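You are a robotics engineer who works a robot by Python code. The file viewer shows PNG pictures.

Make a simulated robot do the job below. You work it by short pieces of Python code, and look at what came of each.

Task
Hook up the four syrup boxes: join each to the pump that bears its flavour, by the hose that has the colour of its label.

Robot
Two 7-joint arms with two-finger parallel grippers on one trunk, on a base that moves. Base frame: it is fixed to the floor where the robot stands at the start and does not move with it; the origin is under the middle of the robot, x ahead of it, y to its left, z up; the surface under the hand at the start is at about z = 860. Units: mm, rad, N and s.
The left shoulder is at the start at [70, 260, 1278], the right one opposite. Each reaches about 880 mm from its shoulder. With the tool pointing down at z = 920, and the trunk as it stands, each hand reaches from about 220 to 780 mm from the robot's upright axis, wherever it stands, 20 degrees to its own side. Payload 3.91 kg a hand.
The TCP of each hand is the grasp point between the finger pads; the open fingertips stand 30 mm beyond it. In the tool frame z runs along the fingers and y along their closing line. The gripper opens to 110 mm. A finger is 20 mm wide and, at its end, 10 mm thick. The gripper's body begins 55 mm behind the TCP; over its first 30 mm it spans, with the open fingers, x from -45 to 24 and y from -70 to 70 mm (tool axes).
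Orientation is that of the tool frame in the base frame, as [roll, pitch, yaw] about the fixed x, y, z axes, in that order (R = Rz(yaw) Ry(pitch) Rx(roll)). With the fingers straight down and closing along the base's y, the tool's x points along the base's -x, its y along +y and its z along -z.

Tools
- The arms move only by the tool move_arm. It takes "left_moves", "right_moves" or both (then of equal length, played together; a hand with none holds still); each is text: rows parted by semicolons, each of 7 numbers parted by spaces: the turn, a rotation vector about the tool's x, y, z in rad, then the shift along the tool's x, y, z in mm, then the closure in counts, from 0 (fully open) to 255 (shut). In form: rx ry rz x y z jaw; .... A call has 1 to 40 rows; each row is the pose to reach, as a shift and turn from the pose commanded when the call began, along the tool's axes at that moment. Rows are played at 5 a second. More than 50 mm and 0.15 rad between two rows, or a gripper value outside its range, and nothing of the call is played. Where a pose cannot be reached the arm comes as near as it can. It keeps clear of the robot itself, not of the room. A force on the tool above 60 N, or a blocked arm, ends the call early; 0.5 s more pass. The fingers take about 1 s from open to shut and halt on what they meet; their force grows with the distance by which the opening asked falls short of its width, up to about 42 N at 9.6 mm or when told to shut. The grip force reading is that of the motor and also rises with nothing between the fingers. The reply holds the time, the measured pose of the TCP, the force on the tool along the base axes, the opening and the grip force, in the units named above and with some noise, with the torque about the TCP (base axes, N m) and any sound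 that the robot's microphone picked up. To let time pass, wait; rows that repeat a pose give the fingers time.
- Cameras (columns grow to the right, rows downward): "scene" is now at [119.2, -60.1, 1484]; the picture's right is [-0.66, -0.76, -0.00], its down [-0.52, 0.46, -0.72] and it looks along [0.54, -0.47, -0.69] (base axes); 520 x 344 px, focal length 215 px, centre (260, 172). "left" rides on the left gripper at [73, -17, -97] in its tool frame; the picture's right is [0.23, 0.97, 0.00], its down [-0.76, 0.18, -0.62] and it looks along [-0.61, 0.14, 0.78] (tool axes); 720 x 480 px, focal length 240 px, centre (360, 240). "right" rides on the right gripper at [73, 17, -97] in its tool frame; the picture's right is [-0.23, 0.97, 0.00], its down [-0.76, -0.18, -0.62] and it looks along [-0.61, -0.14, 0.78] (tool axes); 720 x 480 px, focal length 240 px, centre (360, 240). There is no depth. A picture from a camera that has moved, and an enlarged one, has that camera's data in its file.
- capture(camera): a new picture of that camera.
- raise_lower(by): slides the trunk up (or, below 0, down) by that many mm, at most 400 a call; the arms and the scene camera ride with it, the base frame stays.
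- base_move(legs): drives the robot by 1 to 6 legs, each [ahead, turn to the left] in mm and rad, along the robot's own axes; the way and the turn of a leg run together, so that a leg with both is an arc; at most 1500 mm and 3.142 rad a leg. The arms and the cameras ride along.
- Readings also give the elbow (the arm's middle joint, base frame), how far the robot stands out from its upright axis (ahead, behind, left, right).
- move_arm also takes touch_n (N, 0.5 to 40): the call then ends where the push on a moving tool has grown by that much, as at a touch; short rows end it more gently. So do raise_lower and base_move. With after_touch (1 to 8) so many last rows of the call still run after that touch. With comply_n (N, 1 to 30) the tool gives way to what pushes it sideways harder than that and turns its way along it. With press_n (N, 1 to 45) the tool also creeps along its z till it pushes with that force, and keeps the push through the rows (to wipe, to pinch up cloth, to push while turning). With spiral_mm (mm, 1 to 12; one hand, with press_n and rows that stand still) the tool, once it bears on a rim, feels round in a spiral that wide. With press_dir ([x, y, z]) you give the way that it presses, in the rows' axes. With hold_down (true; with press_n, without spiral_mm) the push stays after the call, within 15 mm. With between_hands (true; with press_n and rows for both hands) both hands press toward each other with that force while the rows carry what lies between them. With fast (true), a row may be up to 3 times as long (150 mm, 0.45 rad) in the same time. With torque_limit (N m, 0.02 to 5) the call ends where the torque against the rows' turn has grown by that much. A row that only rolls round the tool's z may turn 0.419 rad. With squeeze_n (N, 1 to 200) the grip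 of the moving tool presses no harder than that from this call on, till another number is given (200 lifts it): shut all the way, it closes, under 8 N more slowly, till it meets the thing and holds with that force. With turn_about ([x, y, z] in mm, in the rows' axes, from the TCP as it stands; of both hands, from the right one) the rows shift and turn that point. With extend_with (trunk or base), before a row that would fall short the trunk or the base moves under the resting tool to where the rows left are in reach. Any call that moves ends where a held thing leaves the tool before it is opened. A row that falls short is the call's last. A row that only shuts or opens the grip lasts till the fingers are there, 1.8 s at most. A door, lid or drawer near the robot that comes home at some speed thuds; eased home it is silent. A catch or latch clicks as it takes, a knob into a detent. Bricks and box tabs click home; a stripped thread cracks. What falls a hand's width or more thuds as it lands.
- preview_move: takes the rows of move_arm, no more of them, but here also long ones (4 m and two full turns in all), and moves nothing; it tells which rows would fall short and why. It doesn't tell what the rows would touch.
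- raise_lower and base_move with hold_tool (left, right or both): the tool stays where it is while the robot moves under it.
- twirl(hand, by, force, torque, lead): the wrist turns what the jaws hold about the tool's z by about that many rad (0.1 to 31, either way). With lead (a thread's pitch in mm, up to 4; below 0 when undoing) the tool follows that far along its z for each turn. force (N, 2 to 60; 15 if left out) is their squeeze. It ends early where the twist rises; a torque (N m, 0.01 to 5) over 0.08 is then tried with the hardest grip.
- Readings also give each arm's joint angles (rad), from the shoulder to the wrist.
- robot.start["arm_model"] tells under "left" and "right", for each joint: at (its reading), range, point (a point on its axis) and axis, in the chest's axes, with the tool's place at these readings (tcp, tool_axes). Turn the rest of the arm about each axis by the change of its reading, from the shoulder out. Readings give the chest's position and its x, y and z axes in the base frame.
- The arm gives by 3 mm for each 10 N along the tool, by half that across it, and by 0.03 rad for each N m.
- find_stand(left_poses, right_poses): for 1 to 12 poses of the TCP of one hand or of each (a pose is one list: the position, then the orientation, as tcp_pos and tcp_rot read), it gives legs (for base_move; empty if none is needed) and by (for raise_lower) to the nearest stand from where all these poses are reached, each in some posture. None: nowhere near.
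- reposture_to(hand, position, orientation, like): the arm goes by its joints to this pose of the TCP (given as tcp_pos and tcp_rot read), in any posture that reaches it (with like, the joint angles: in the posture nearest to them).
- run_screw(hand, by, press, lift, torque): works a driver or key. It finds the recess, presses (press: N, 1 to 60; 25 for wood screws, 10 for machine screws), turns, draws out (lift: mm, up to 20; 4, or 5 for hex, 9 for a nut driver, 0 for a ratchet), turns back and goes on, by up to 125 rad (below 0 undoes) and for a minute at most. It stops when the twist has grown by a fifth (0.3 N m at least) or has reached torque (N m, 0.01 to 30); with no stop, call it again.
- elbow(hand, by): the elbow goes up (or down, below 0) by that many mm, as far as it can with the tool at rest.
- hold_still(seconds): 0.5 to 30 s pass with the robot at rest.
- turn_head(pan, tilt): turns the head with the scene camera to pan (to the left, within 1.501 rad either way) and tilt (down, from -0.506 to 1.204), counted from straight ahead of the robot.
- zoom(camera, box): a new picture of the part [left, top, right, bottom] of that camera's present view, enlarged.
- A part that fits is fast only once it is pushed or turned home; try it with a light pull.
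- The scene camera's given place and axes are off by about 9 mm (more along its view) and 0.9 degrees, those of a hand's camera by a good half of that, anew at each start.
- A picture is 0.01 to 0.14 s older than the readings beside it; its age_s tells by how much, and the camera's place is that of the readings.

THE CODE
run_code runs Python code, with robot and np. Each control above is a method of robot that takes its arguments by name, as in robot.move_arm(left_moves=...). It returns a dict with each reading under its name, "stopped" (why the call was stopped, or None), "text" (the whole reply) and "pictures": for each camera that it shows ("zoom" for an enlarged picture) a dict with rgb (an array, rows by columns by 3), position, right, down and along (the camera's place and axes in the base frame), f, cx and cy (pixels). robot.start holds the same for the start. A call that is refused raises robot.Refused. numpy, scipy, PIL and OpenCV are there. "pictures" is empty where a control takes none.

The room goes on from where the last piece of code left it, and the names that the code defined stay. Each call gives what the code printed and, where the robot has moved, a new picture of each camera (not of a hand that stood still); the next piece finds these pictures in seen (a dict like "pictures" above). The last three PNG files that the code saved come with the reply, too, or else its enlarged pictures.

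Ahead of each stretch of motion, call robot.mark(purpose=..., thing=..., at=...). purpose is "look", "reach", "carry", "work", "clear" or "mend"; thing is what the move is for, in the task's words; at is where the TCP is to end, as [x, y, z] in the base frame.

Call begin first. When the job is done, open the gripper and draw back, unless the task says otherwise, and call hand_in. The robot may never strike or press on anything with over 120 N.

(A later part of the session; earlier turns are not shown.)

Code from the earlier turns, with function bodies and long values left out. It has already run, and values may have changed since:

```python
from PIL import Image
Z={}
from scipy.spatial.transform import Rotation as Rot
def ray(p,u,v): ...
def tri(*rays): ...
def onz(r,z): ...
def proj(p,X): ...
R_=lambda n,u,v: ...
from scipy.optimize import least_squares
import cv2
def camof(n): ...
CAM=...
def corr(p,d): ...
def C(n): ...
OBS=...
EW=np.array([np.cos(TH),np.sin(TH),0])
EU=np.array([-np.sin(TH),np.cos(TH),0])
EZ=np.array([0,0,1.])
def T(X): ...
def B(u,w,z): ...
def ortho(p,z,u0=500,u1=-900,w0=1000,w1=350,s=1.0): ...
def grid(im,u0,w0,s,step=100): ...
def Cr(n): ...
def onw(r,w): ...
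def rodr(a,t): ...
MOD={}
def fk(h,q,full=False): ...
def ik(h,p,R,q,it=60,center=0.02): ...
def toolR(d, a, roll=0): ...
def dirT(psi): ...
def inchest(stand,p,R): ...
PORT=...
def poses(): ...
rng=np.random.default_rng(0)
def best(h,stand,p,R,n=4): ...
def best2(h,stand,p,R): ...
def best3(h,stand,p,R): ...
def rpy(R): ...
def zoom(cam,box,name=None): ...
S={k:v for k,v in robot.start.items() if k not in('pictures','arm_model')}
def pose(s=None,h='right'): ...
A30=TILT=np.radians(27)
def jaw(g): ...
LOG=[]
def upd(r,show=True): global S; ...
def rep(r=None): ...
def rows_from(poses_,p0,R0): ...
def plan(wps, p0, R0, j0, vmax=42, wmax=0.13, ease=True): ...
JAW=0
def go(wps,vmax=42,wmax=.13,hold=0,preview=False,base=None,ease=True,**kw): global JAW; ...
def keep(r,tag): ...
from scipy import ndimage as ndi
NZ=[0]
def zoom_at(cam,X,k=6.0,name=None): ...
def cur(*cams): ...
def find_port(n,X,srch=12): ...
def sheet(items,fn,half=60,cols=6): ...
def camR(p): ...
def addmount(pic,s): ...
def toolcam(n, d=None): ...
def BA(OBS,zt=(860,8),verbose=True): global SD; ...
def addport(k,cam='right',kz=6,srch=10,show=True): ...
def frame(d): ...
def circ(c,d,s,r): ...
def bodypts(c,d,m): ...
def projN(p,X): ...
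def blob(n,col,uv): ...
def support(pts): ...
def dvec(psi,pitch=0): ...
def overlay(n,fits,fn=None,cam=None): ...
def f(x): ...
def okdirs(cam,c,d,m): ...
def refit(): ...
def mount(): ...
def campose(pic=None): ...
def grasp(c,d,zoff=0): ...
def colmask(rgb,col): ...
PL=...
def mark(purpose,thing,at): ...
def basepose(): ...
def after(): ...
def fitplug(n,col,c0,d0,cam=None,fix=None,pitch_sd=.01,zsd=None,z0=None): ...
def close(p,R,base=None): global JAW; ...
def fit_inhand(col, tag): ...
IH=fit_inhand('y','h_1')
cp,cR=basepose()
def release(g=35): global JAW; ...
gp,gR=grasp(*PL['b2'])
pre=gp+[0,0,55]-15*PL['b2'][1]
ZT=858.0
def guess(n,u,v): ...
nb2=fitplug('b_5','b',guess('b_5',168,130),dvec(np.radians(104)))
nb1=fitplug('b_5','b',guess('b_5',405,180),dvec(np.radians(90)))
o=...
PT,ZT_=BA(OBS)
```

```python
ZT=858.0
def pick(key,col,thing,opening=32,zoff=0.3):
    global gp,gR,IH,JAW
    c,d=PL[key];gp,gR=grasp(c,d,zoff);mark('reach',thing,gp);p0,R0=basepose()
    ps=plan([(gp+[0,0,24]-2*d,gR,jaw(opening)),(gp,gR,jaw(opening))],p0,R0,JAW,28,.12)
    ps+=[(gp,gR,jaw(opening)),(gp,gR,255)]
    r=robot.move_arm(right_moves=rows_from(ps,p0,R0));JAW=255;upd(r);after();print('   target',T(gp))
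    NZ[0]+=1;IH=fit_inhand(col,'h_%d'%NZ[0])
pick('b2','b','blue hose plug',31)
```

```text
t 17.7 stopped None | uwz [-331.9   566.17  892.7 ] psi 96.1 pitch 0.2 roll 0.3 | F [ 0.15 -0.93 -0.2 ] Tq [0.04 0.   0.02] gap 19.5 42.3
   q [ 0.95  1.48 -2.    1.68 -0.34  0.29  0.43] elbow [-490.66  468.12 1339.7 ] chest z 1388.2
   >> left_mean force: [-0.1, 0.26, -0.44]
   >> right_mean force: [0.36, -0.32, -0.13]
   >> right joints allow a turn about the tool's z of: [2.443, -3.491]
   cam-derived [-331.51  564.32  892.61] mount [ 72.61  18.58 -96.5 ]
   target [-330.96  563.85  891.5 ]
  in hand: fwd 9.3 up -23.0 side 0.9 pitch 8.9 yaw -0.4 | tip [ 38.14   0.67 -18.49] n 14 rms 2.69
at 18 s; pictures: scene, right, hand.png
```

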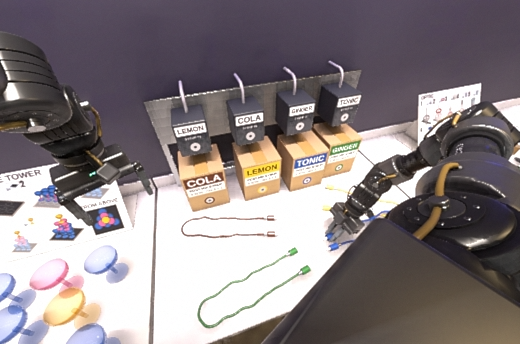

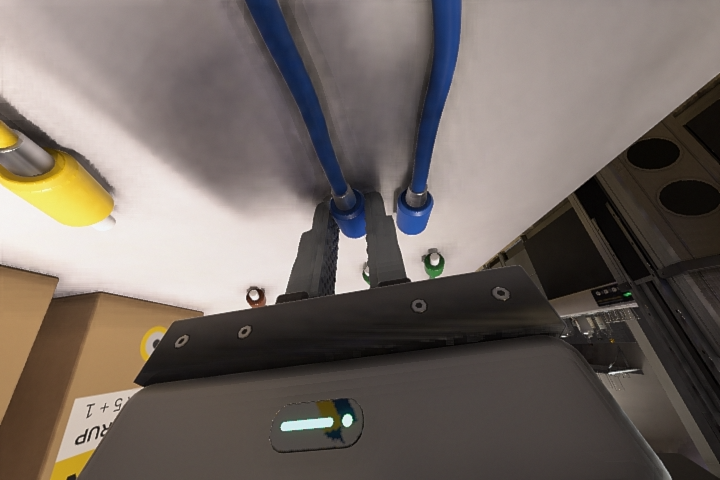

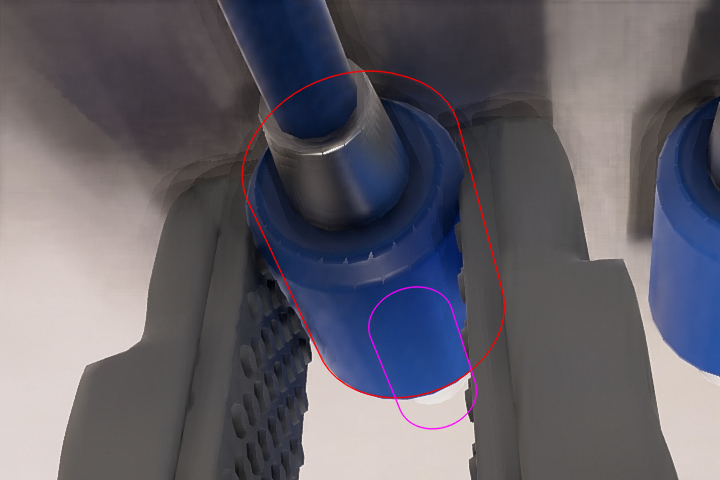

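```python
a=TILT;D0=np.array([-np.cos(a),0,np.sin(a)]);UP=np.array([-np.sin(a),0,-np.cos(a)]);Q=np.array([D0,np.cross(UP,D0),UP]).T
def camq(tag):
    tc=toolcam(tag);return {**tc,**{k:Q.T@tc[k] for k in('position','right','down','along')}}
def arc(c,d,s,r,a0,a1,n=14):
    side=np.cross(EZ,d);side/=np.linalg.norm(side);up=np.cross(d,side);ph=np.radians(np.linspace(a0,a1,n))
    return c+s*d+r*(np.outer(np.cos(ph),up)+np.outer(np.sin(ph),side))
# s, r, angle from, angle to (0 = top, + = left)
ARCS={'front':[13.6,10.6,-28,50],'rearL':[-12.6,10.7,95,125],'rearR':[-12.6,10.7,-160,-120],'fbase':[-14.2,7.0,-70,50],'ftop':[-26.5,5.5,-70,50]}
def cd(x): return np.array([x[0],x[3],x[1]]),np.array([np.cos(x[2]),x[4],np.sin(x[2])])/np.hypot(1,x[4])
def draw_arcs(tag,x,fn,A=None):
    im=(255*(Z[tag]['rgb']/255.)**.7).astype('u1');cq=camq(tag);c,d=cd(x)
    for k,v in list((A or ARCS).items())+[('tip',[28.6,4.4,-60,60])]:
        for u,w in projN(cq,arc(c,d,*v)): cv2.circle(im,(int(u),int(w)),1,(255,0,0),-1)
    if fn:Image.fromarray(im).save(fn)
    return im
HT=[k for k in Z if k.startswith('h_')];print(HT)
draw_arcs('h_1',[12.2,-21.9,0,0,0],'a.png');draw_arcs(HT[-1],[12.5,-23.1,0,0,0],'b.png');
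```

```text
['h_1', 'h_30']
at 18 s; pictures: a.png, b.png
```

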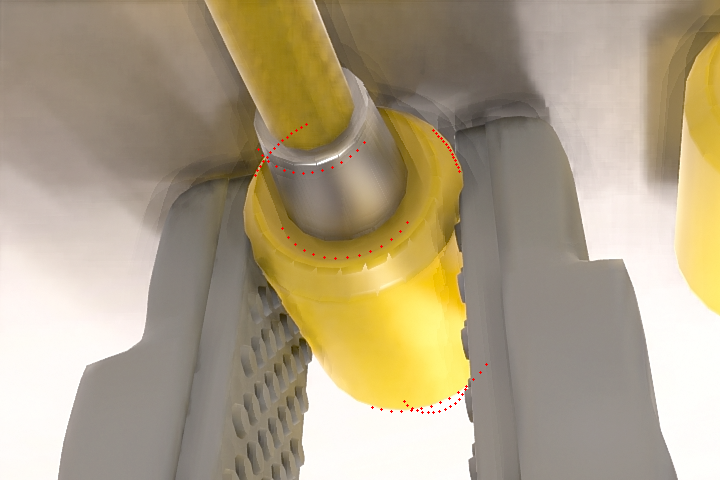

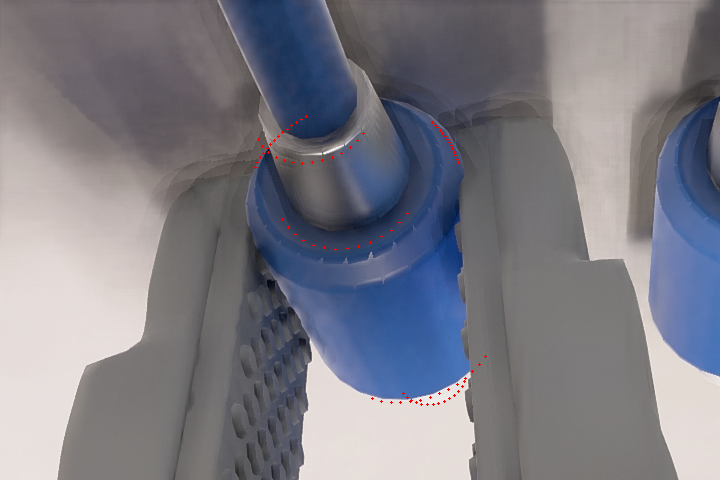

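```python
ARCS={'front':[13.4,10.55,-5,62],'rearR':[-12.6,10.6,-150,-112],'fbase':[-14.2,5.6,-60,50],'ftop':[-26.3,4.7,-50,55]}
def edge_fit(tag,x0,rng_=14,fix=None):
    cq=camq(tag);im=ndi.gaussian_filter(np.sqrt(Z[tag]['rgb'].astype(float)),(1.2,1.2,0))
    def prof(P,N,ts):
        S_=P[:,None,:]+ts[None,:,None]*N[:,None,:]-.5
        return np.stack([ndi.map_coordinates(im[...,c],[S_[...,1],S_[...,0]],order=1,mode='nearest') for c in range(3)],-1)
    x=np.array(x0,float);offs={}
    for it in range(3):
        c,d=cd(x);tg={}
        for k,v in ARCS.items():
            P=projN(cq,arc(c,d,*v,n=20));Tn=np.gradient(P,axis=0);N=np.c_[-Tn[:,1],Tn[:,0]];N/=np.linalg.norm(N,axis=1)[:,None]
            rr=rng_ if it==0 else 5;ts=np.arange(-rr,rr+.1,.5);g=np.linalg.norm(np.gradient(prof(P,N,ts),axis=1),axis=2)
            g=np.sqrt(g).mean(0);o=ts[g.argmax()];tg[k]=(P+o*N,N);offs[k]=o
        def f(y):
            c,d=cd(y);r=[((projN(cq,arc(c,d,*ARCS[k],n=20))-P)*N).sum(1).mean()/1.0 for k,(P,N) in tg.items()]
            return np.r_[r,y[3]/.1,y[4]/.003,y[2]/.05,(y[0]-x0[0])/1.0]
        s=least_squares(f,x,loss='soft_l1');x=s.x
    c,d=cd(x);tip=c+29.2*d
    print('  in hand: fwd %.1f up %.1f pitch %.1f | tip'%(x[0],x[1],np.degrees(x[2])),tip,'res',s.fun[:len(ARCS)])
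    draw_arcs(tag,x,'hand.png');return x
def fit_inhand(col,tag,x0=None):
    global XH
    zoom('right',[288,172,408,252],tag)
    if x0 is None:
        cp,cR=campose();x0=[12.5,ZT+11-cp[2],0,0,0]
    XH=edge_fit(tag,x0);c,d=cd(XH);return Q@c,Q@d
edge_fit('h_1',[12.2,-22.3,0,0,0]);IH=fit_inhand('b','h_31')
def tool_for(tip_pos,dirn,roll=0):
    # tool pose that puts the held stem's tip at tip_pos, pointing along dirn
    R=toolR(dirn,TILT+np.arctan2((Q.T@IH[1])[2],(Q.T@IH[1])[0])*-1,roll)
    return tip_pos-R@(IH[0]+29.2*IH[1]),R
pi_,Ri=tool_for(PT['Btonic']-18*EW,EW);print(T(pi_),T(Ri@IH[1]))
wps=[(B(-345,585,945),toolR(dirT(np.radians(88)),TILT),255),(B(-385,680,960),toolR(dirT(np.radians(45)),TILT),255),(B(-372,735,936),toolR(dirT(np.radians(12)),TILT),255),(pi_,Ri,255)]
ps=go(wps,vmax=32,wmax=.12,preview=True)
```

```text
in hand: fwd 11.5 up -21.6 pitch -0.1 | tip [ 40.71   0.01 -21.69] res [-0.66 -0.46  2.46 -0.96]
  in hand: fwd 13.1 up -23.6 pitch -0.2 | tip [ 42.32   0.02 -23.77] res [-0.34  0.05  3.   -0.74]
[-350.53  755.86  931.86] [-0.  1.  0.]
16 rows every row is in reach
at 18 s; pictures: scene, hand.png
```

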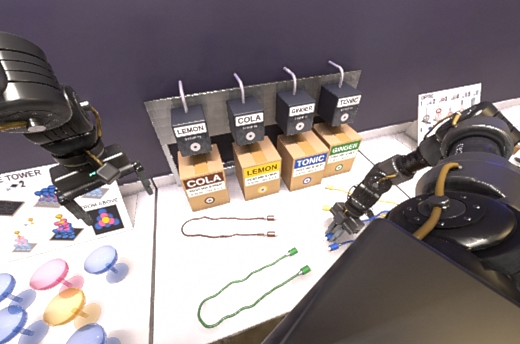

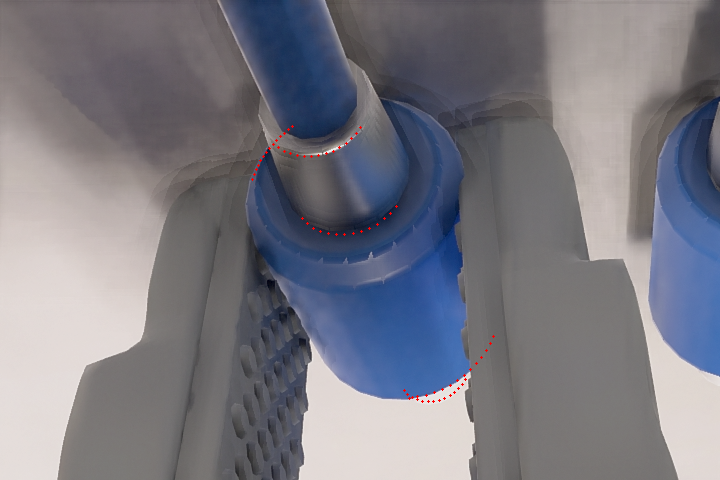

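```python
ARCS={'front':[13.4,10.55,-62,15],'rear':[-12.6,10.6,108,145],'fbase':[-14.2,5.3,-60,50],'ftop':[-26.3,4.7,-50,55]}
edge_fit('h_1',[12.2,-22.3,0,0,0]);IH=fit_inhand('b','h_31')
pi_,Ri=tool_for(PT['Btonic']-18*EW,EW);wps[-1]=(pi_,Ri,255)
mark('carry','blue hose plug to the tonic box',pi_)
r=go(wps,vmax=32,wmax=.12,base=basepose());after()
zoom('scene',[280,150,430,250],'s_7');Image.fromarray(Z['s_7']['rgb']).resize((1040,688)).save('a.png')
IH=fit_inhand('b','h_32',XH)
```

```text
in hand: fwd 12.0 up -21.9 pitch -0.1 | tip [ 41.21   0.05 -21.96] res [-0.46 -2.55  0.09 -0.38]
  in hand: fwd 12.2 up -23.2 pitch 0.1 | tip [ 41.43   0.06 -23.18] res [-0.1  -3.01 -1.73  0.27]
t 21.6 stopped None | uwz [-349.78  758.11  932.9 ] psi 0.3 pitch 0.1 roll -0.2 | F [ 0.26  0.87 -0.4 ] Tq [-0.04  0.02  0.07] gap 19.5 42.0
   q [ 1.14  1.37 -1.91  1.63 -0.41 -0.39  2.09] elbow [-462.15  508.44 1333.1 ] chest z 1388.6
   >> right joints allow a turn about the tool's z of: [0.873, -5.236]
   cam-derived [-349.68  755.76  933.9 ] mount [ 74.99  17.28 -98.54]
  in hand: fwd 12.3 up -23.5 pitch 2.0 | tip [ 41.45  -0.04 -22.49] res [ 0.73  1.4  -1.48  1.41]
at 22 s; pictures: scene, right, a.png, hand.png
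```

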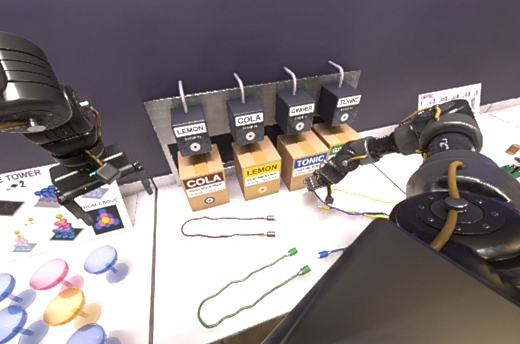

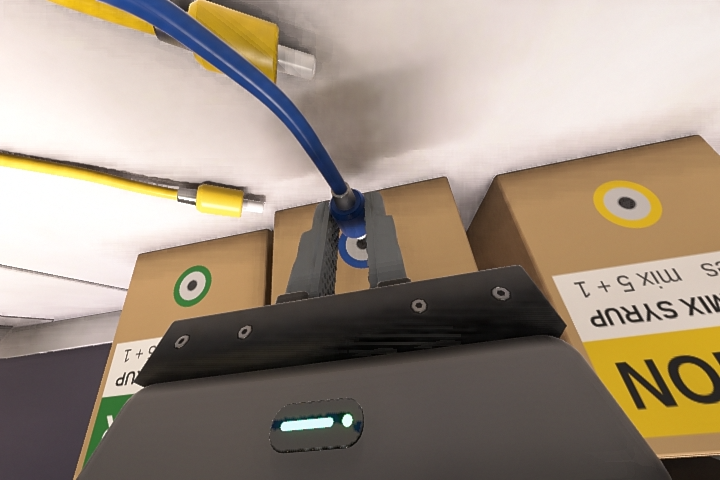

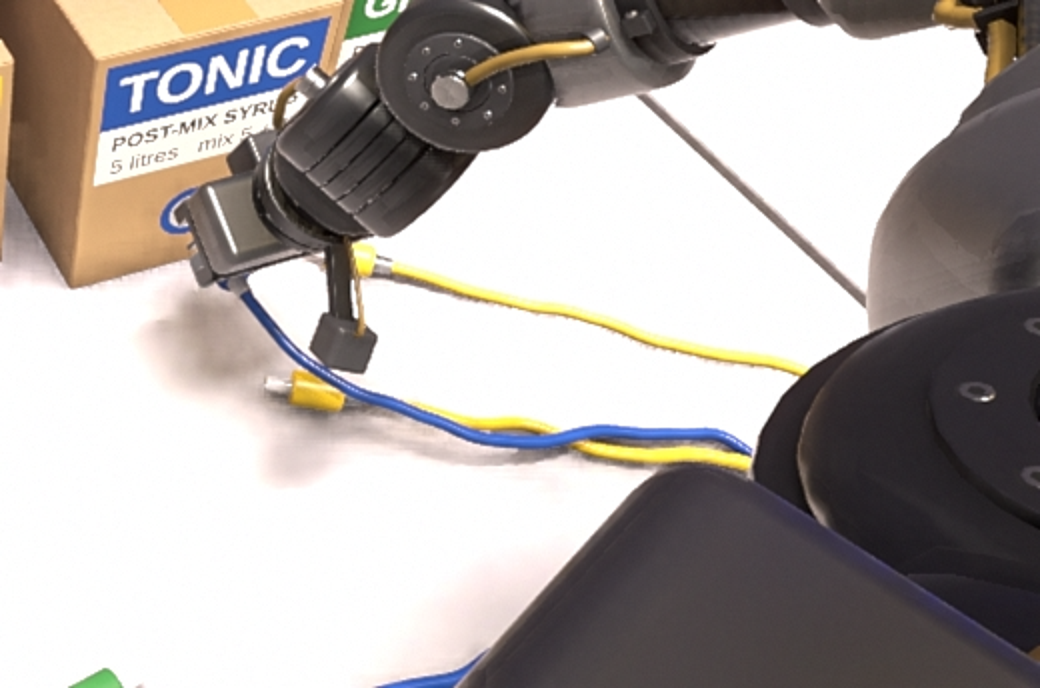

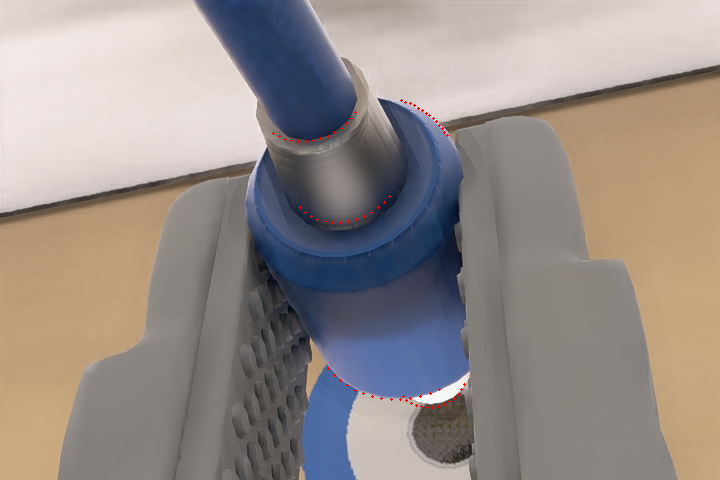

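```python
XH=np.array([12.2,-23.2,0,0,0]);c_,d_=cd(XH);IH=(Q@c_,Q@d_)
def rectify(n,X,half=26,s=10):
    c=C(n);t=(np.arange(2*half*s)+.5)/s-half;U,Vv=np.meshgrid(-t,-t)
    P=X+U[...,None]*EU+Vv[...,None]*EZ;uv=projN(c,P.reshape(-1,3)).reshape(*U.shape,2)-.5
    return cv2.remap(Z[n]['rgb'],uv[...,0].astype('f4'),uv[...,1].astype('f4'),cv2.INTER_LINEAR)
# ring radii from the close view of the tonic port
n=OBS['Btonic'][-1][0];Xc=onw(ray(C(n),*OBS['Btonic'][-1][1:]),PT['Btonic']@EW);im=rectify(n,Xc)
g=np.linalg.norm(np.dstack([ndi.gaussian_gradient_magnitude(im[...,i].astype(float),1) for i in range(3)]),axis=2)
yy,xx=np.mgrid[:520,:520];rr=np.hypot(xx-259.5,yy-259.5);pr=ndi.mean(g,rr.round().astype(int),np.arange(240))
from scipy.signal import find_peaks
print([(p/10,round(pr[p],1)) for p in find_peaks(pr,height=1.5)[0]])
n=[o for o in OBS['Plemon'] if CAM[o[0]]=='left'][0];im2=rectify(n[0],onw(ray(C(n[0]),*n[1:]),PT['Plemon']@EW))
g=np.linalg.norm(np.dstack([ndi.gaussian_gradient_magnitude(im2[...,i].astype(float),1) for i in range(3)]),axis=2);pr=ndi.mean(g,rr.round().astype(int),np.arange(240))
print([(p/10,round(pr[p],1)) for p in find_peaks(pr,height=1.5)[0]])
n3=zoom_at('right',PT['Btonic'],5)
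Image.fromarray(np.hstack([im,im2,rectify(n3,PT['Btonic'])])).save('a.png')
```

```text
scipy/ndimage/_measurements.py:810: RuntimeWarning: invalid value encountered in divide
  return sum / np.asanyarray(count).astype(np.float64)
[(np.float64(4.2), np.float64(1.9)), (np.float64(5.1), np.float64(24.5)), (np.float64(5.8), np.float64(10.8)), (np.float64(14.4), np.float64(42.3)), (np.float64(20.8), np.float64(32.8))]
[(np.float64(0.6), np.float64(4.9)), (np.float64(0.8), np.float64(4.8)), (np.float64(1.5), np.float64(4.8)), (np.float64(2.5), np.float64(5.1)), (np.float64(2.8), np.float64(4.4)), (np.float64(3.2), np.float64(4.8)), (np.float64(3.5), np.float64(4.9)), (np.float64(4.4), np.float64(5.0)), (np.float64(5.2), np.float64(36.1)), (np.float64(5.9), np.float64(15.5)), (np.float64(9.3), np.float64(4.2)), (np.float64(10.0), np.float64(2.6)), (np.float64(10.4), np.float64(2.4)), (np.float64(10.7), np.float64(2.1)), (np.float64(10.9), np.float64(2.2)), (np.float64(11.1), np.float64(2.1)), (np.float64(11.4), np.float64(1.9)), (np.float64(11.6), np.float64(1.9)), (np.float64(11.9), np.float64(1.9)), (np.float64(12.1), np.float64(1.7)), (np.float64(12.3), np.float64(1.7)), (np.float64(12.5), np.float64(1.8)), (np.float64(12.7), np.float64(1.8)), (np.float64(12.9), np.float64(1.8)), (np.float64(13.2), np.float64(1.8)), (np.float64(13.4), np.float64(1.7)), (np.float64(13.7), np.float64(1.7)), (np.float64(14.0), np.float64(1.6)), (np.float64(14.3), np.float64(1.6)), (np.float64(16.6), np.float64(31.9)), (np.float64(17.2), np.float64(2.4)), (np.float64(17.9), np.float64(2.1)), (np.float64(18.2), np.float64(2.1)), (np.float64(18.8), np.float64(2.1)), (np.float64(19.3), np.float64(2.1)), (np.float64(19.7), np.float64(2.0)), (np.float64(20.1), np.float64(2.1)), (np.float64(20.6), np.float64(2.1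)), (np.float64(20.8), np.float64(2.1)), (np.float64(21.0), np.float64(2.2)), (np.float64(21.6), np.float64(2.0)), (np.float64(22.1), np.float64(2.1)), (np.float64(22.7), np.float64(2.2)), (np.float64(23.0), np.float64(2.3)), (np.float64(23.5), np.float64(2.2))]
at 25 s; pictures: a.png
```

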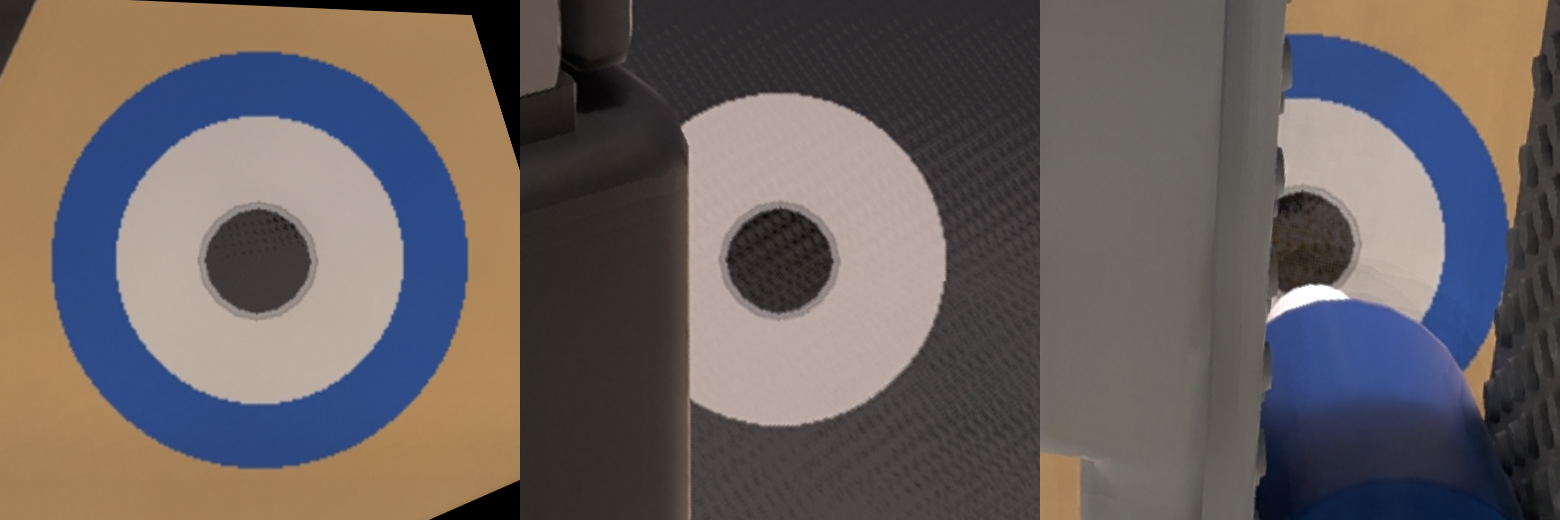

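```python
import warnings;warnings.filterwarnings('ignore')
def port_fit(k,n=None,half=28,srch=7,quiet=False):
    X=PT[k];n=n or zoom_at('right',X,4.5);s=10;im=rectify(n,X,half,s).astype(float)
    im=np.sqrt(im);gx=np.dstack([ndi.gaussian_filter(im[...,i],1.3,order=(0,1)) for i in range(3)]);gy=np.dstack([ndi.gaussian_filter(im[...,i],1.3,order=(1,0)) for i in range(3)])
    radii=[5.15,14.4,20.8] if k[0]=='B' else [5.15,16.6];ph=np.linspace(0,2*np.pi,120,endpoint=False);cs,sn=np.cos(ph),np.sin(ph);c0=half*s-.5
    Ga=[np.linalg.norm(gx*c+gy*s_,axis=2)-1.5*np.linalg.norm(-gx*s_+gy*c,axis=2) for c,s_ in zip(cs[:60],sn[:60])]
    Ga=[np.sqrt(np.clip(g,0,None)).astype('f4') for g in Ga];m=srch*s;best=None
    for sc in np.arange(.97,1.031,.005):
        acc=np.zeros((2*m+1,2*m+1),'f4')
        for r_ in radii:
            for i in range(120): acc+=cv2.getRectSubPix(Ga[i%60],(2*m+1,2*m+1),(float(c0+r_*sc*s*cs[i]),float(c0+r_*sc*s*sn[i])))
        y,x=np.unravel_index(acc.argmax(),acc.shape)
        if best is None or acc.max()>best[0]: best=(acc.max(),(x-m)/s,(y-m)/s,sc)
    _,dx,dy,sc=best;Xn=X-dx*EU-dy*EZ
    v=rectify(n,X,half,s)
    for r_ in radii: cv2.circle(v,(int(16*(c0+dx*s)),int(16*(c0+dy*s))),int(16*r_*sc*s),(255,0,0),1,cv2.LINE_AA,4)
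    cp,cR=campose(Z[n]);tip=cp+cR@(IH[0]+29.2*IH[1]);d=cR@IH[1];hit=tip+d*((X-tip)@EW)/(d@EW)
    cv2.drawMarker(v,(int(c0-(hit-X)@EU*s),int(c0-(hit-X)[2]*s)),(0,255,0),0,20,1);Image.fromarray(v).save('port.png')
    if not quiet: print('  port',k,T(Xn),'scale %.3f'%sc,'| tip',T(tip),'dir',T(d),'| port-tip',T(Xn-tip))
    return Xn,n
cur('right');Xn,n=port_fit('Btonic')
def align(k,Xn,gap=4):
    p,R=tool_for(Xn-gap*EW,EW);p0,R0=basepose()
    r=robot.move_arm(right_moves=rows_from([(p,R,255)],p0,R0));upd(r);after()
mark('work','blue hose plug into the tonic box',tool_for(Xn+15*EW,EW)[0])
align('Btonic',Xn,6)
Xn2,n=port_fit('Btonic')
```

```text
port Btonic [-350.6   816.28  909.97] scale 1.000 | tip [-349.85  797.49  910.23] dir [0.01 1.   0.  ] | port-tip [-0.75 18.79 -0.26]
t 26.3 stopped None | uwz [-350.73  770.32  932.7 ] psi -0.3 pitch -0.2 roll 0.3 | F [-1.36 -0.4   0.3 ] Tq [-0.02 -0.    0.04] gap 19.5 41.8
   q [ 1.15  1.35 -1.9   1.58 -0.42 -0.35  2.09] elbow [-456.05  514.99 1333.5 ] chest z 1387.8
   >> right joints allow a turn about the tool's z of: [0.873, -5.236]
   cam-derived [-350.64  769.12  931.78] mount [ 74.87  17.06 -96.32]
  port Btonic [-350.6   816.28  909.27] scale 1.005 | tip [-350.7   810.19  908.58] dir [-0.  1. -0.] | port-tip [0.1  6.09 0.69]
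at 27 s; pictures: scene, right, port.png
```

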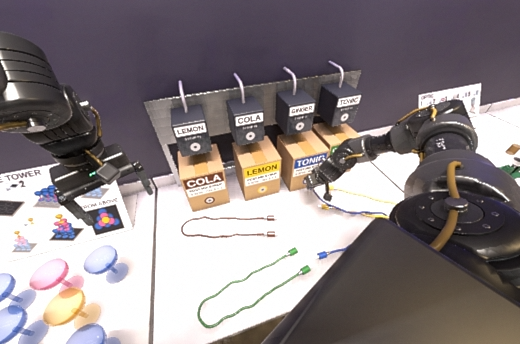

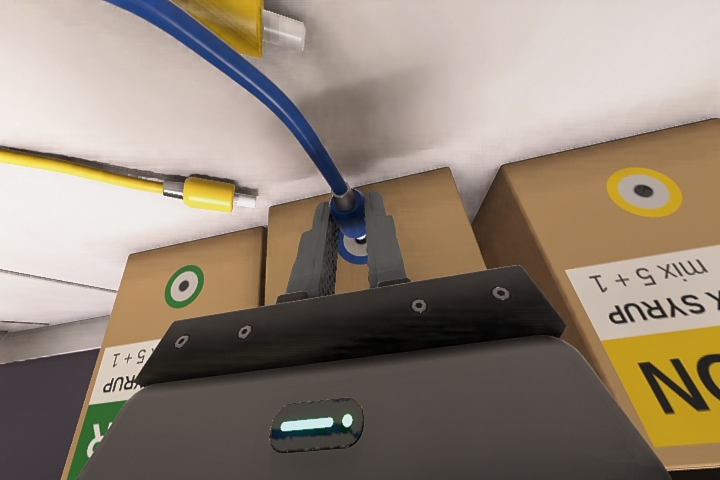

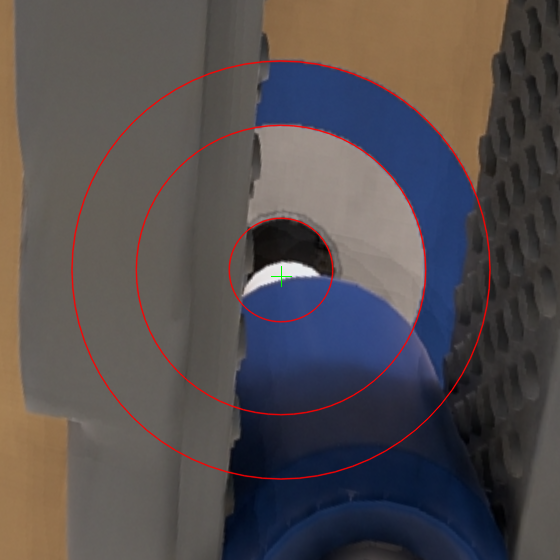

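```python
def depth(k):
    cp,cR=campose();tip=cp+cR@(IH[0]+29.2*IH[1]);print('   tip - port (u,w,z)',T(tip-PT[k]))
def press(k,n=20,sp=2):
    kw=dict(spiral_mm=sp) if sp else {}
    r=robot.move_arm(right_moves='0 0 0 0 0 0 255; 0 0 0 0 0 0 255',press_n=n,press_dir=[float(x) for x in IH[1]],**kw);upd(r);after();depth(k);return r
r=press('Btonic',20,2);print(r['text'])
zoom('right',[288,172,408,252],'h_33');draw_arcs('h_33',XH,'hand.png');
zoom_at('scene',PT['Btonic'],6,'s_8');Image.fromarray(Z['s_8']['rgb']).save('a.png')
```

```text
t 34.4 stopped stopped in row 2 (right hand): it sank and bears again, or is held from two sides; the commanded pose is now the measured one | uwz [-351.21  791.67  935.5 ] psi 0.5 pitch -4.2 roll 0.9 | F [-1.2  -7.52  3.2 ] Tq [-0.13 -0.01  0.02] gap 19.5 42.1
   q [ 1.18  1.29 -1.86  1.45 -0.55 -0.22  2.08] elbow [-445.    530.74 1328.8 ] chest z 1386.4
   >> left_mean force: [0.03, 0.07, -0.2]
   >> right_mean force: [-7.11, 2.88, 1.6]
   >> right joints allow a turn about the tool's z of: [0.873, -5.236]
   >> the right tool went since the first touch: [10.2, -4.9, 2.2]
   >> heard: snap
   >> stopped in row 2 (right hand): it sank and bears again, or is held from two sides; the commanded pose is now the measured one
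   cam-derived [-351.76  791.85  935.34] mount [ 73.04  16.77 -96.51]
   tip - port (u,w,z) [-0.59 15.16  0.9 ]
t: 34.4
left_tcp_pos: [656.9, -13.6, 1259.1]
left_tcp_rot: [-3.142, 0.0, -3.139]
left_force: [0.0, 0.1, 0.5]
left_mean force: [0.03, 0.07, -0.2]
left_torque: [0.03, 0.0, -0.02]
left_finger_gap: 110.1
left_finger_force: 0.0
left_joint angles: [2.26, -0.173, -2.283, 1.473, -0.777, 0.749, -3.009]
left_elbow: [493.7, 172.7, 1607.2]
right_tcp_pos: [594.3, -630.0, 935.5]
right_tcp_rot: [3.125, 0.398, 2.746]
right_force: [-7.4, 1.8, 3.2]
right_mean force: [-7.11, 2.88, 1.6]
right_torque: [-0.06, -0.12, 0.02]
right_finger_gap: 19.5
right_finger_force: 42.1
right_joint angles: [1.178, 1.292, -1.861, 1.449, -0.546, -0.22, 2.084]
right_elbow: [317.4, -615.6, 1328.8]
right joints allow a turn about the tool's z of: [0.873, -5.236]
the right tool went since the first touch: [10.2, -4.9, 2.2]
trunk travel left (down, up): [-898.0, 42.0]
robot x, y, heading: [125.0, 0.4, 0.004]
stands out: [579.0, 284.0, 326.0, 685.0]
chest position: [125.8, 1.6, 1386.4]
chest axes: [[1.0, 0.0025, 0.0007], [-0.0025, 1.0, -0.0002], [-0.0007, 0.0002, 1.0]]
head pan, tilt: [-0.714, 0.768]
heard: snap
stopped in row 2 (right hand): it sank and bears again, or is held from two sides; the commanded pose is now the measured one
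at 34 s; pictures: scene, right, hand.png, a.png
```

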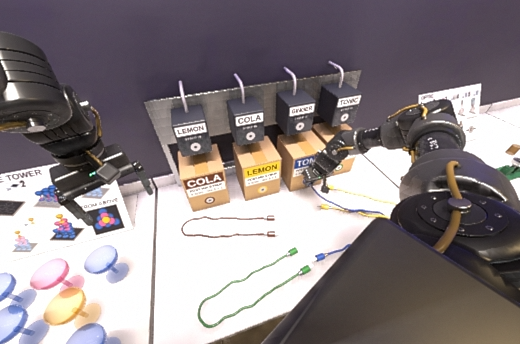

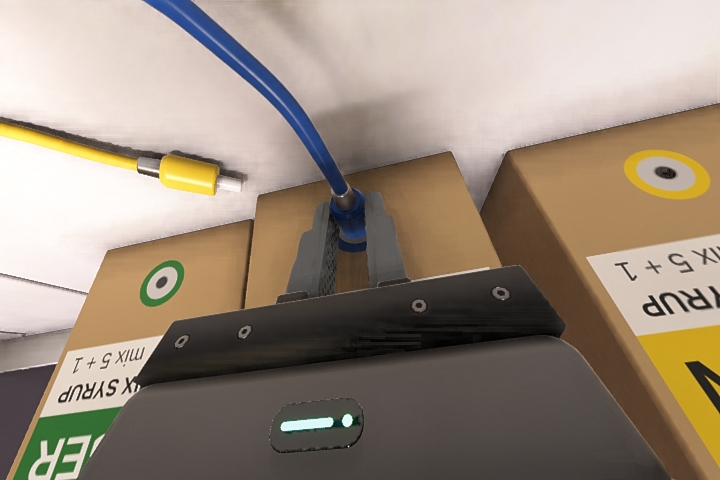

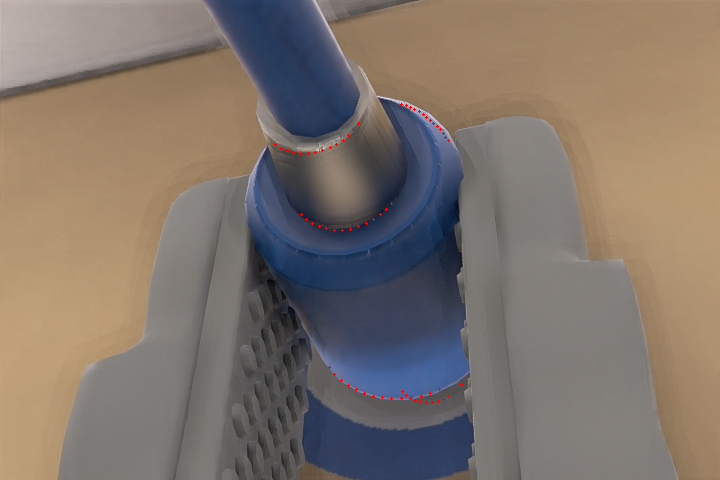

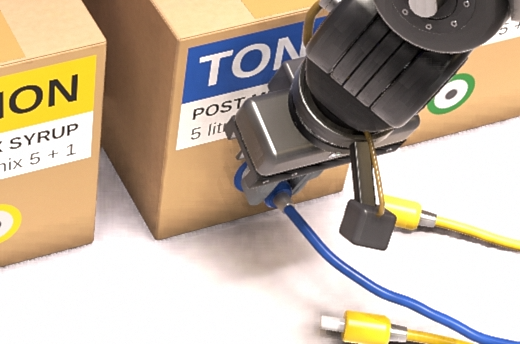

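```python
def tug(k,back=2.7,level=True):
    p0,R0=basepose();c=p0+R0@(IH[0]+20*IH[1])
    R=tool_for(c,EW)[1] if level else R0
    p=c-R@(IH[0]+20*IH[1]);j=255
    r=robot.move_arm(right_moves=rows_from([(p-.5*back*EW,R,j),(p-back*EW,R,j),(p-back*EW,R,j),(p-back*EW,R,j)],p0,R0));upd(r);after();depth(k)
    print('   mean force uwz',T(r['right_mean force']));return r
r=tug('Btonic')
zoom('right',[288,172,408,252],'h_34');draw_arcs('h_34',XH,'hand.png');
```

```text
t 35.3 stopped None | uwz [-350.99  789.62  932.8 ] psi -0.2 pitch -0.3 roll 0.1 | F [-1.64 -0.29  1.7 ] Tq [-0.09 -0.04  0.04] gap 19.5 41.8
   q [ 1.14  1.31 -1.86  1.5  -0.45 -0.31  2.08] elbow [-449.29  523.86 1325.9 ] chest z 1387.4
   >> left_mean force: [0.1, 0.21, -0.12]
   >> right_mean force: [-1.17, -0.86, 1.75]
   >> right joints allow a turn about the tool's z of: [0.873, -5.236]
   cam-derived [-351.45  787.57  932.76] mount [ 74.94  16.74 -97.66]
   tip - port (u,w,z) [-1.04 12.55  1.04]
   mean force uwz [-1.25 -0.75  1.75]
at 35 s; pictures: scene, right, hand.png
```

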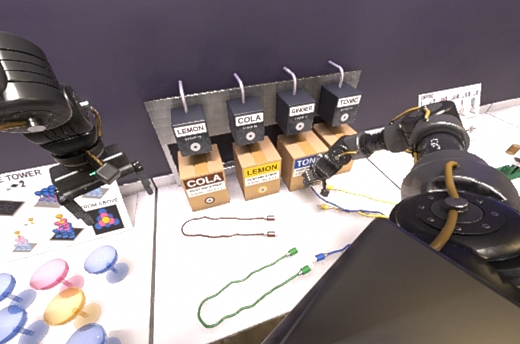

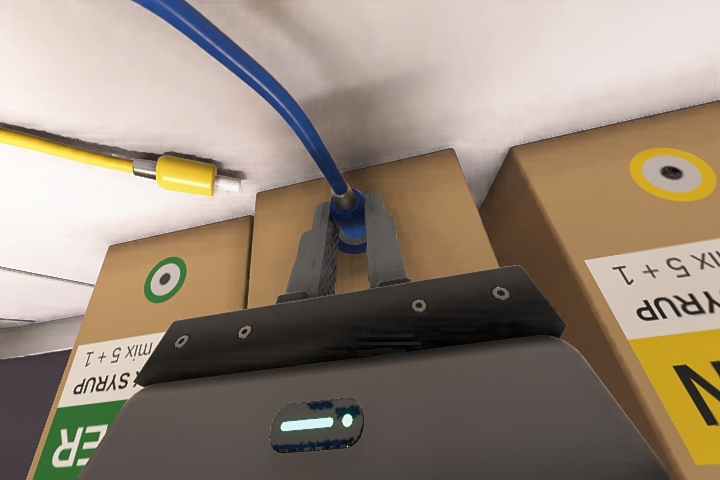

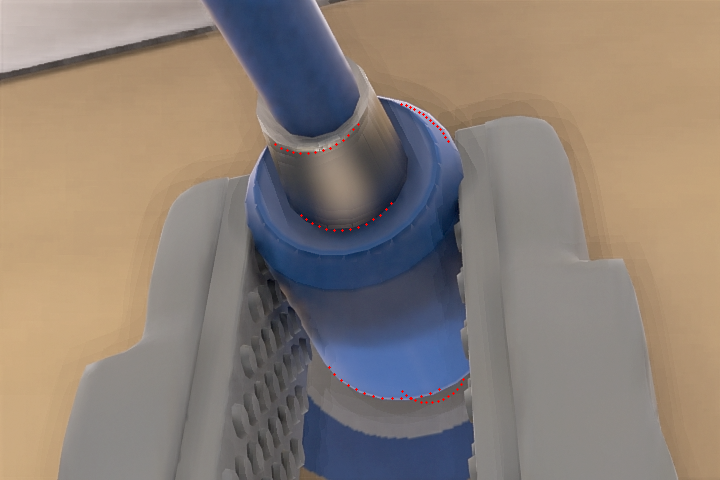

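```python
for n in('h_33','h_34'): port_fit('Btonic',n)
zoom_at('scene',PT['Btonic'],6,'s_9');Image.fromarray(Z['s_9']['rgb'][110:270,180:400]).resize((880,640),Image.LANCZOS).save('a.png')
for s in LOG[-4:]: print(s['t'],T(s['right_tcp_pos']),T(s['right_force']))
```

```text
port Btonic [-349.2   816.28  903.77] scale 1.015 | tip [-351.09  831.44  909.18] dir [ 0.01  1.   -0.07] | port-tip [  1.88 -15.17  -5.42]
  port Btonic [-349.8   816.28  901.87] scale 1.025 | tip [-351.54  828.83  909.31] dir [-0.    1.   -0.01] | port-tip [  1.74 -12.55  -7.44]
21.6 [-349.78  758.11  932.9 ] [ 0.26  0.87 -0.4 ]
26.3 [-350.73  770.32  932.7 ] [-1.36 -0.4   0.3 ]
34.4 [-351.21  791.67  935.5 ] [-1.2  -7.52  3.2 ]
35.3 [-350.99  789.62  932.8 ] [-1.64 -0.29  1.7 ]
at 35 s; pictures: port.png, a.png
```

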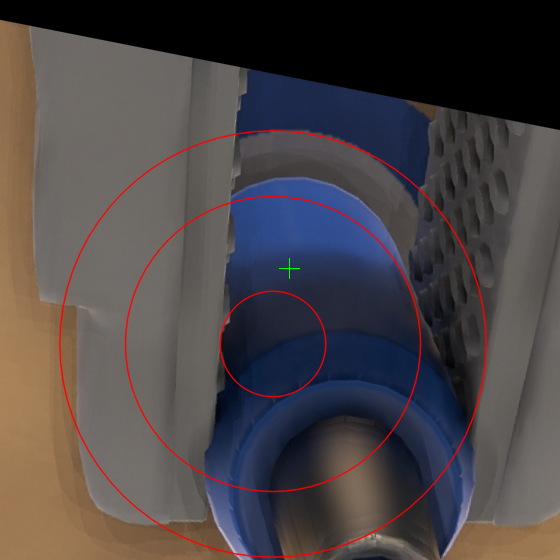

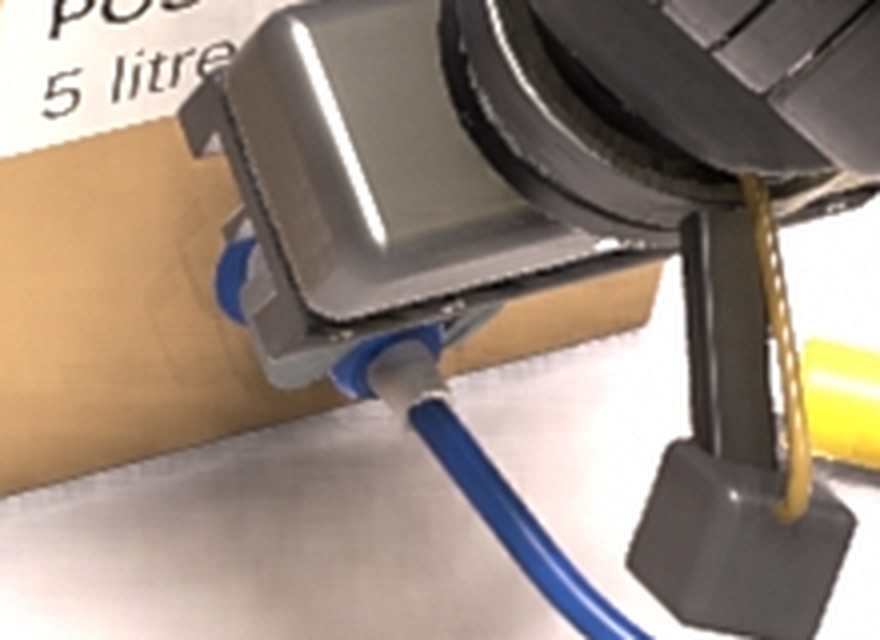

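```python
def line(dists,**kw):
    p0,R0=basepose();r=robot.move_arm(right_moves=rows_from([(p0+x*EW,R0,255) for x in dists],p0,R0),**kw);upd(r);after();return r
r=line([-.7,-1.4,-2.1,-2.8,-2.8,-2.8],touch_n=5);depth('Btonic')
zoom('right',[288,172,408,252],'h_35');draw_arcs('h_35',XH,'hand.png');
```

```text
t 36.8 stopped stopped in row 5 (right hand): the force on the tool changed by as much as was asked; the commanded pose now lies on the row's line, as far along as the tool got | uwz [-351.03  789.53  932.6 ] psi -0.1 pitch -0.0 roll 0.2 | F [ 0.35 -0.47 -0.8 ] Tq [-0.02  0.01  0.1 ] gap 19.5 42.0
   q [ 1.14  1.31 -1.86  1.5  -0.45 -0.31  2.08] elbow [-450.61  520.19 1326.4 ] chest z 1387.4
   >> right joints allow a turn about the tool's z of: [0.873, -5.236]
   >> stopped in row 5 (right hand): the force on the tool changed by as much as was asked; the commanded pose now lies on the row's line, as far along as the tool got
   cam-derived [-351.73  789.25  932.83] mount [ 73.46  16.54 -96.94]
   tip - port (u,w,z) [-1.26 14.39  1.4 ]
at 37 s; pictures: scene, hand.png
```

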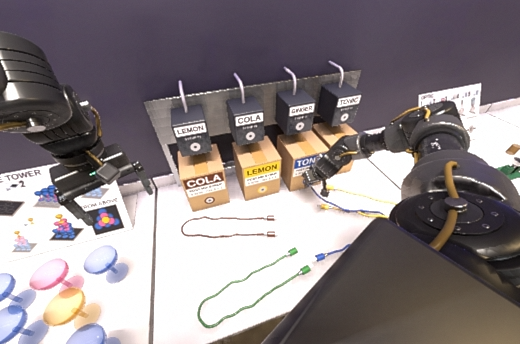

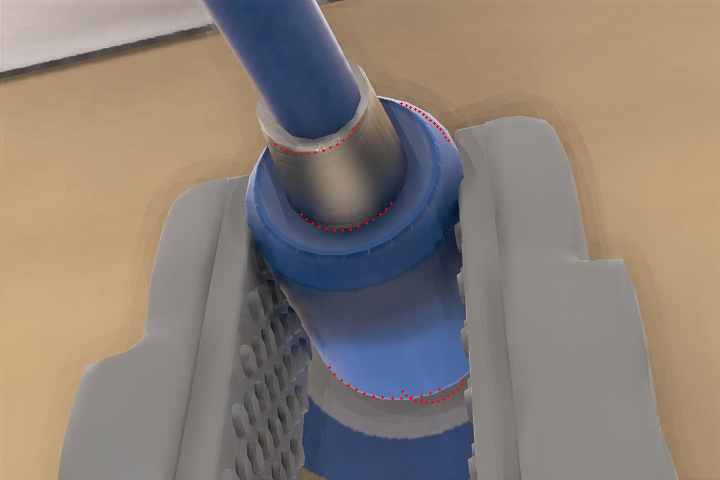

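```python
def chest():
    return np.array(S['chest position'],float),rodr(EZ,S['robot x, y, heading'][2])
def toch(p,R,ch=None):
    c,Rc=ch or chest();return Rc.T@(p-c),Rc.T@R
def swivel_scan(h,p,R,ch=None,n=24,cond=lambda q:True):
    pc,Rc=toch(p,R,ch);out=[]
    for i in range(n):
        q0=np.array([rng.uniform(0,1.6),rng.uniform(0,1.2),rng.uniform(-2,1.5),1.4,rng.uniform(-1,1),rng.uniform(-1.8,.5),rng.uniform(0.5,2.8)])
        q,e,mg=ik(h,pc,Rc,q0,it=30,center=.01)
        if e<1 and cond(q): out.append((mg,q))
    out.sort(key=lambda x:-x[0]);return out
for k in('br2','br1','g2','g1'):
    o=swivel_scan('right',*grasp(*PL[k]),cond=lambda q:q[6]>0)
    print(k,len(o),[(round(m,2),q) for m,q in o[:2]])
```

```text
br2 0 []
br1 0 []
g2 0 []
g1 0 []
at 37 s; pictures: none, as the robot has not moved
```

```python
from scipy.optimize import minimize
def ikb(h,pc,Rc,q0):
    m=MOD[h];lo,hi=m['rng'][:,0],m['rng'][:,1]
    def e(q):
        pp,RR=fk(h,q[:7]);return np.r_[(pp-pc)/300,Rot.from_matrix(RR@Rc.T).as_rotvec()]
    def J(q):
        pp,RR,P,A=fk(h,q[:7],True);return np.c_[np.vstack([np.cross(A,pp-P).T/300,A.T]),np.zeros(6)]
    G=np.block([[np.eye(7),-np.ones((7,1))],[-np.eye(7),-np.ones((7,1))]]);hh=np.r_[-lo,hi]
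    s=minimize(lambda x:-x[7],np.r_[q0,-.2],jac=lambda x:np.r_[np.zeros(7),-1],constraints=[dict(type='eq',fun=e,jac=J),dict(type='ineq',fun=lambda x:G@x+hh,jac=lambda x:G)],method='SLSQP',options=dict(maxiter=60))
    return (s.x[7] if np.linalg.norm(e(s.x))<2e-3 else -9),s.x[:7]
for k in('br2','br1','g2','g1'):
    pc,Rc=toch(*grasp(*PL[k]));print(k,pc)
    for q0 in([-0.2,0.1,0,1.9,0.4,-1.85,1.8],[0.5,0.0,-.4,1.2,0.2,-1.7,2.4],[0.5,0.3,-.9,1.4,-.3,-1.5,2.8]):
        m,q=ikb('right',pc,Rc,np.array(q0));print('   ',round(m,2),q)
```

```text
br2 [ 480.62 -394.1  -496.2 ]
    -0.01 [ 0.36  0.28 -0.2   1.36 -0.   -2.02  2.33]
    -0.01 [ 0.36  0.28 -0.2   1.36 -0.   -2.02  2.33]
    -0.01 [ 0.36  0.28 -0.2   1.36 -0.   -2.02  2.33]
br1 [ 427.11 -346.38 -496.2 ]
    -0.11 [ 0.22  0.26 -0.25  1.59 -0.   -2.12  2.43]
    -0.11 [ 0.22  0.26 -0.25  1.59  0.   -2.12  2.43]
    -0.11 [ 0.22  0.26 -0.25  1.59 -0.   -2.12  2.43]
g2 [ 320.73 -354.53 -496.2 ]
    -0.02 [-0.1   0.45 -0.38  2.01 -0.   -2.03  2.2 ]
    -0.02 [-0.1   0.45 -0.38  2.01 -0.   -2.03  2.2 ]
    -0.02 [-0.1   0.45 -0.38  2.01 -0.   -2.03  2.2 ]
g1 [ 250.22 -338.14 -496.2 ]
    -0.02 [-0.24  0.53 -0.48  2.17 -0.   -2.03  2.35]
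    -0.02 [-0.24  0.53 -0.48  2.17 -0.   -2.03  2.35]
    -0.02 [-0.24  0.53 -0.49  2.17  0.   -2.03  2.35]
at 37 s; pictures: none, as the robot has not moved
```

```python
c0,_=chest()
qd=np.array([0.3,0.3,-.2,1.5,0,-1.9,2.3])
for dz,dh in[(0,0),(38,0),(38,-.15),(38,-.3),(0,-.3)]:
    ch=(c0+[0,0,dz],rodr(EZ,dh));o=[]
    for k in('br2','br1','g2','g1'):
        o.append(round(ikb('right',*toch(*grasp(*PL[k]),ch),qd)[0],2))
    o2=[]
    for k in PORT:
        p,R=tool_for(PT[k]+15*EW,EW);m,q=ikb('right',*toch(p,R,ch),np.array([0.6,0.3,0,1.3,0,-1.4,.5]));o2.append((k,round(m,2)))
    y=ikb('right',*toch(*grasp(B(-452,776,869),dirT(np.radians(60))),ch),np.array([0.7,1.2,-1.5,1,-.4,.4,.9]))
    print(dz,dh,o,o2,'y2',round(y[0],2))
```

```text
0 0 [np.float64(-0.01), np.float64(-0.11), np.float64(-0.02), np.float64(-0.02)] [('Bcola', np.float64(0.68)), ('Blemon', np.float64(0.64)), ('Btonic', np.float64(0.62)), ('Bginger', np.float64(0.81)), ('Plemon', np.float64(0.13)), ('Pcola', np.float64(0.04)), ('Pginger', np.float64(0.06)), ('Ptonic', np.float64(0.3))] y2 0.67
38 0 [np.float64(0.11), np.float64(0.0), np.float64(0.09), np.float64(0.09)] [('Bcola', np.float64(0.73)), ('Blemon', np.float64(0.78)), ('Btonic', np.float64(0.7)), ('Bginger', np.float64(0.72)), ('Plemon', np.float64(0.2)), ('Pcola', np.float64(0.13)), ('Pginger', np.float64(0.15)), ('Ptonic', np.float64(0.41))] y2 0.4
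38 -0.15 [np.float64(0.18), np.float64(0.04), np.float64(0.09), np.float64(0.07)] [('Bcola', np.float64(0.54)), ('Blemon', np.float64(0.79)), ('Btonic', np.float64(0.75)), ('Bginger', np.float64(0.58)), ('Plemon', np.float64(0.33)), ('Pcola', np.float64(0.21)), ('Pginger', np.float64(0.22)), ('Ptonic', np.float64(0.52))] y2 -9
38 -0.3 [np.float64(0.31), np.float64(0.11), np.float64(0.1), np.float64(0.07)] [('Bcola', np.float64(0.27)), ('Blemon', np.float64(0.76)), ('Btonic', np.float64(0.77)), ('Bginger', -9), ('Plemon', np.float64(0.28)), ('Pcola', np.float64(0.3)), ('Pginger', np.float64(0.33)), ('Ptonic', np.float64(0.64))] y2 -9
0 -0.3 [np.float64(0.15), np.float64(-0.01), np.float64(-0.01), np.float64(-0.05)] [('Bcola', np.float64(0.33)), ('Blemon', np.float64(0.69)), ('Btonic', np.float64(0.71)), ('Bginger', np.float64(0.56)), ('Plemon', np.float64(0.27)), ('Pcola', np.float64(0.23)), ('Pginger', np.float64(0.23)), ('Ptonic', np.float64(0.6))] y2 -9
at 37 s; pictures: none, as the robot has not moved
```

```python
p0,R0=basepose();up=p0-60*R0[:,2]-15*EW
mark('clear','blue hose plug in the tonic box',up)
release(38)
r=go([(up,R0,jaw(38))],vmax=35,base=(p0,R0))
gp,gR=grasp(*PL['br2']);mark('reach','brown hose plug',gp)
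r=upd(robot.raise_lower(by=36));after()
def psi_of(d): return np.degrees(np.arctan2(d@EU,d@EW))
def TR(psi,tilt=27,roll=0): return toolR(dirT(np.radians(psi)),np.radians(tilt),np.radians(roll))
for roll in(-10,0,10):
    pre=gp+[0,0,50]-14*PL['br2'][1]
    print(roll,ikb('right',*toch(pre,TR(-105,25,roll)),qd))
zoom('scene',[280,150,430,250],'s_10');Image.fromarray(Z['s_10']['rgb']).resize((1040,688)).save('a.png')
```

```text
t 37.5 stopped None | uwz [-351.2   789.39  933.2 ] psi -0.1 pitch -0.0 roll 0.2 | F [-0.76 -0.01 -0.8 ] Tq [-0.    0.02 -0.01] gap 38.2 0.1
   q [ 1.14  1.31 -1.86  1.5  -0.45 -0.31  2.08] elbow [-450.61  520.19 1326.4 ] chest z 1387.4
   >> left_mean force: [0.27, -0.21, 0.0]
   >> right_mean force: [-0.08, 0.12, -0.63]
   >> right joints allow a turn about the tool's z of: [0.873, -5.236]
t 38.6 stopped None | uwz [-350.89  747.95  986.3 ] psi -0.1 pitch 0.0 roll 0.1 | F [-0.32  0.02  0.  ] Tq [ 0.06 -0.    0.01] gap 38.2 0.0
   q [ 1.2   1.48 -1.8   1.77 -0.58 -0.41  2.11] elbow [-486.75  483.4  1356.9 ] chest z 1388.3
   >> right joints allow a turn about the tool's z of: [0.873, -5.061]
t 39.8 stopped None | uwz [-350.65  746.98 1022.1 ] psi -0.1 pitch -0.1 roll 0.1 | F [ 0.86 -0.79  0.4 ] Tq [ 0.02 -0.03  0.  ] gap 38.2 0.1
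   q [ 1.21  1.48 -1.8   1.77 -0.59 -0.41  2.11] elbow [-486.11  479.23 1392.9 ] chest z 1421.8
   cam-derived [-350.85  747.41 1022.21] mount [ 72.67  17.16 -96.64]
-10 (np.float64(-0.09379390948885599), array([ 0.44,  0.23, -0.11,  1.28, -0.  , -2.1 ,  2.15]))
0 (np.float64(-0.027709266654008552), array([ 0.38,  0.27, -0.2 ,  1.41, -0.  , -2.03,  2.28]))
10 (np.float64(0.04231706189062464), array([ 0.33,  0.34, -0.32,  1.5 , -0.  , -1.96,  2.44]))
at 40 s; pictures: scene, right, left, a.png
```

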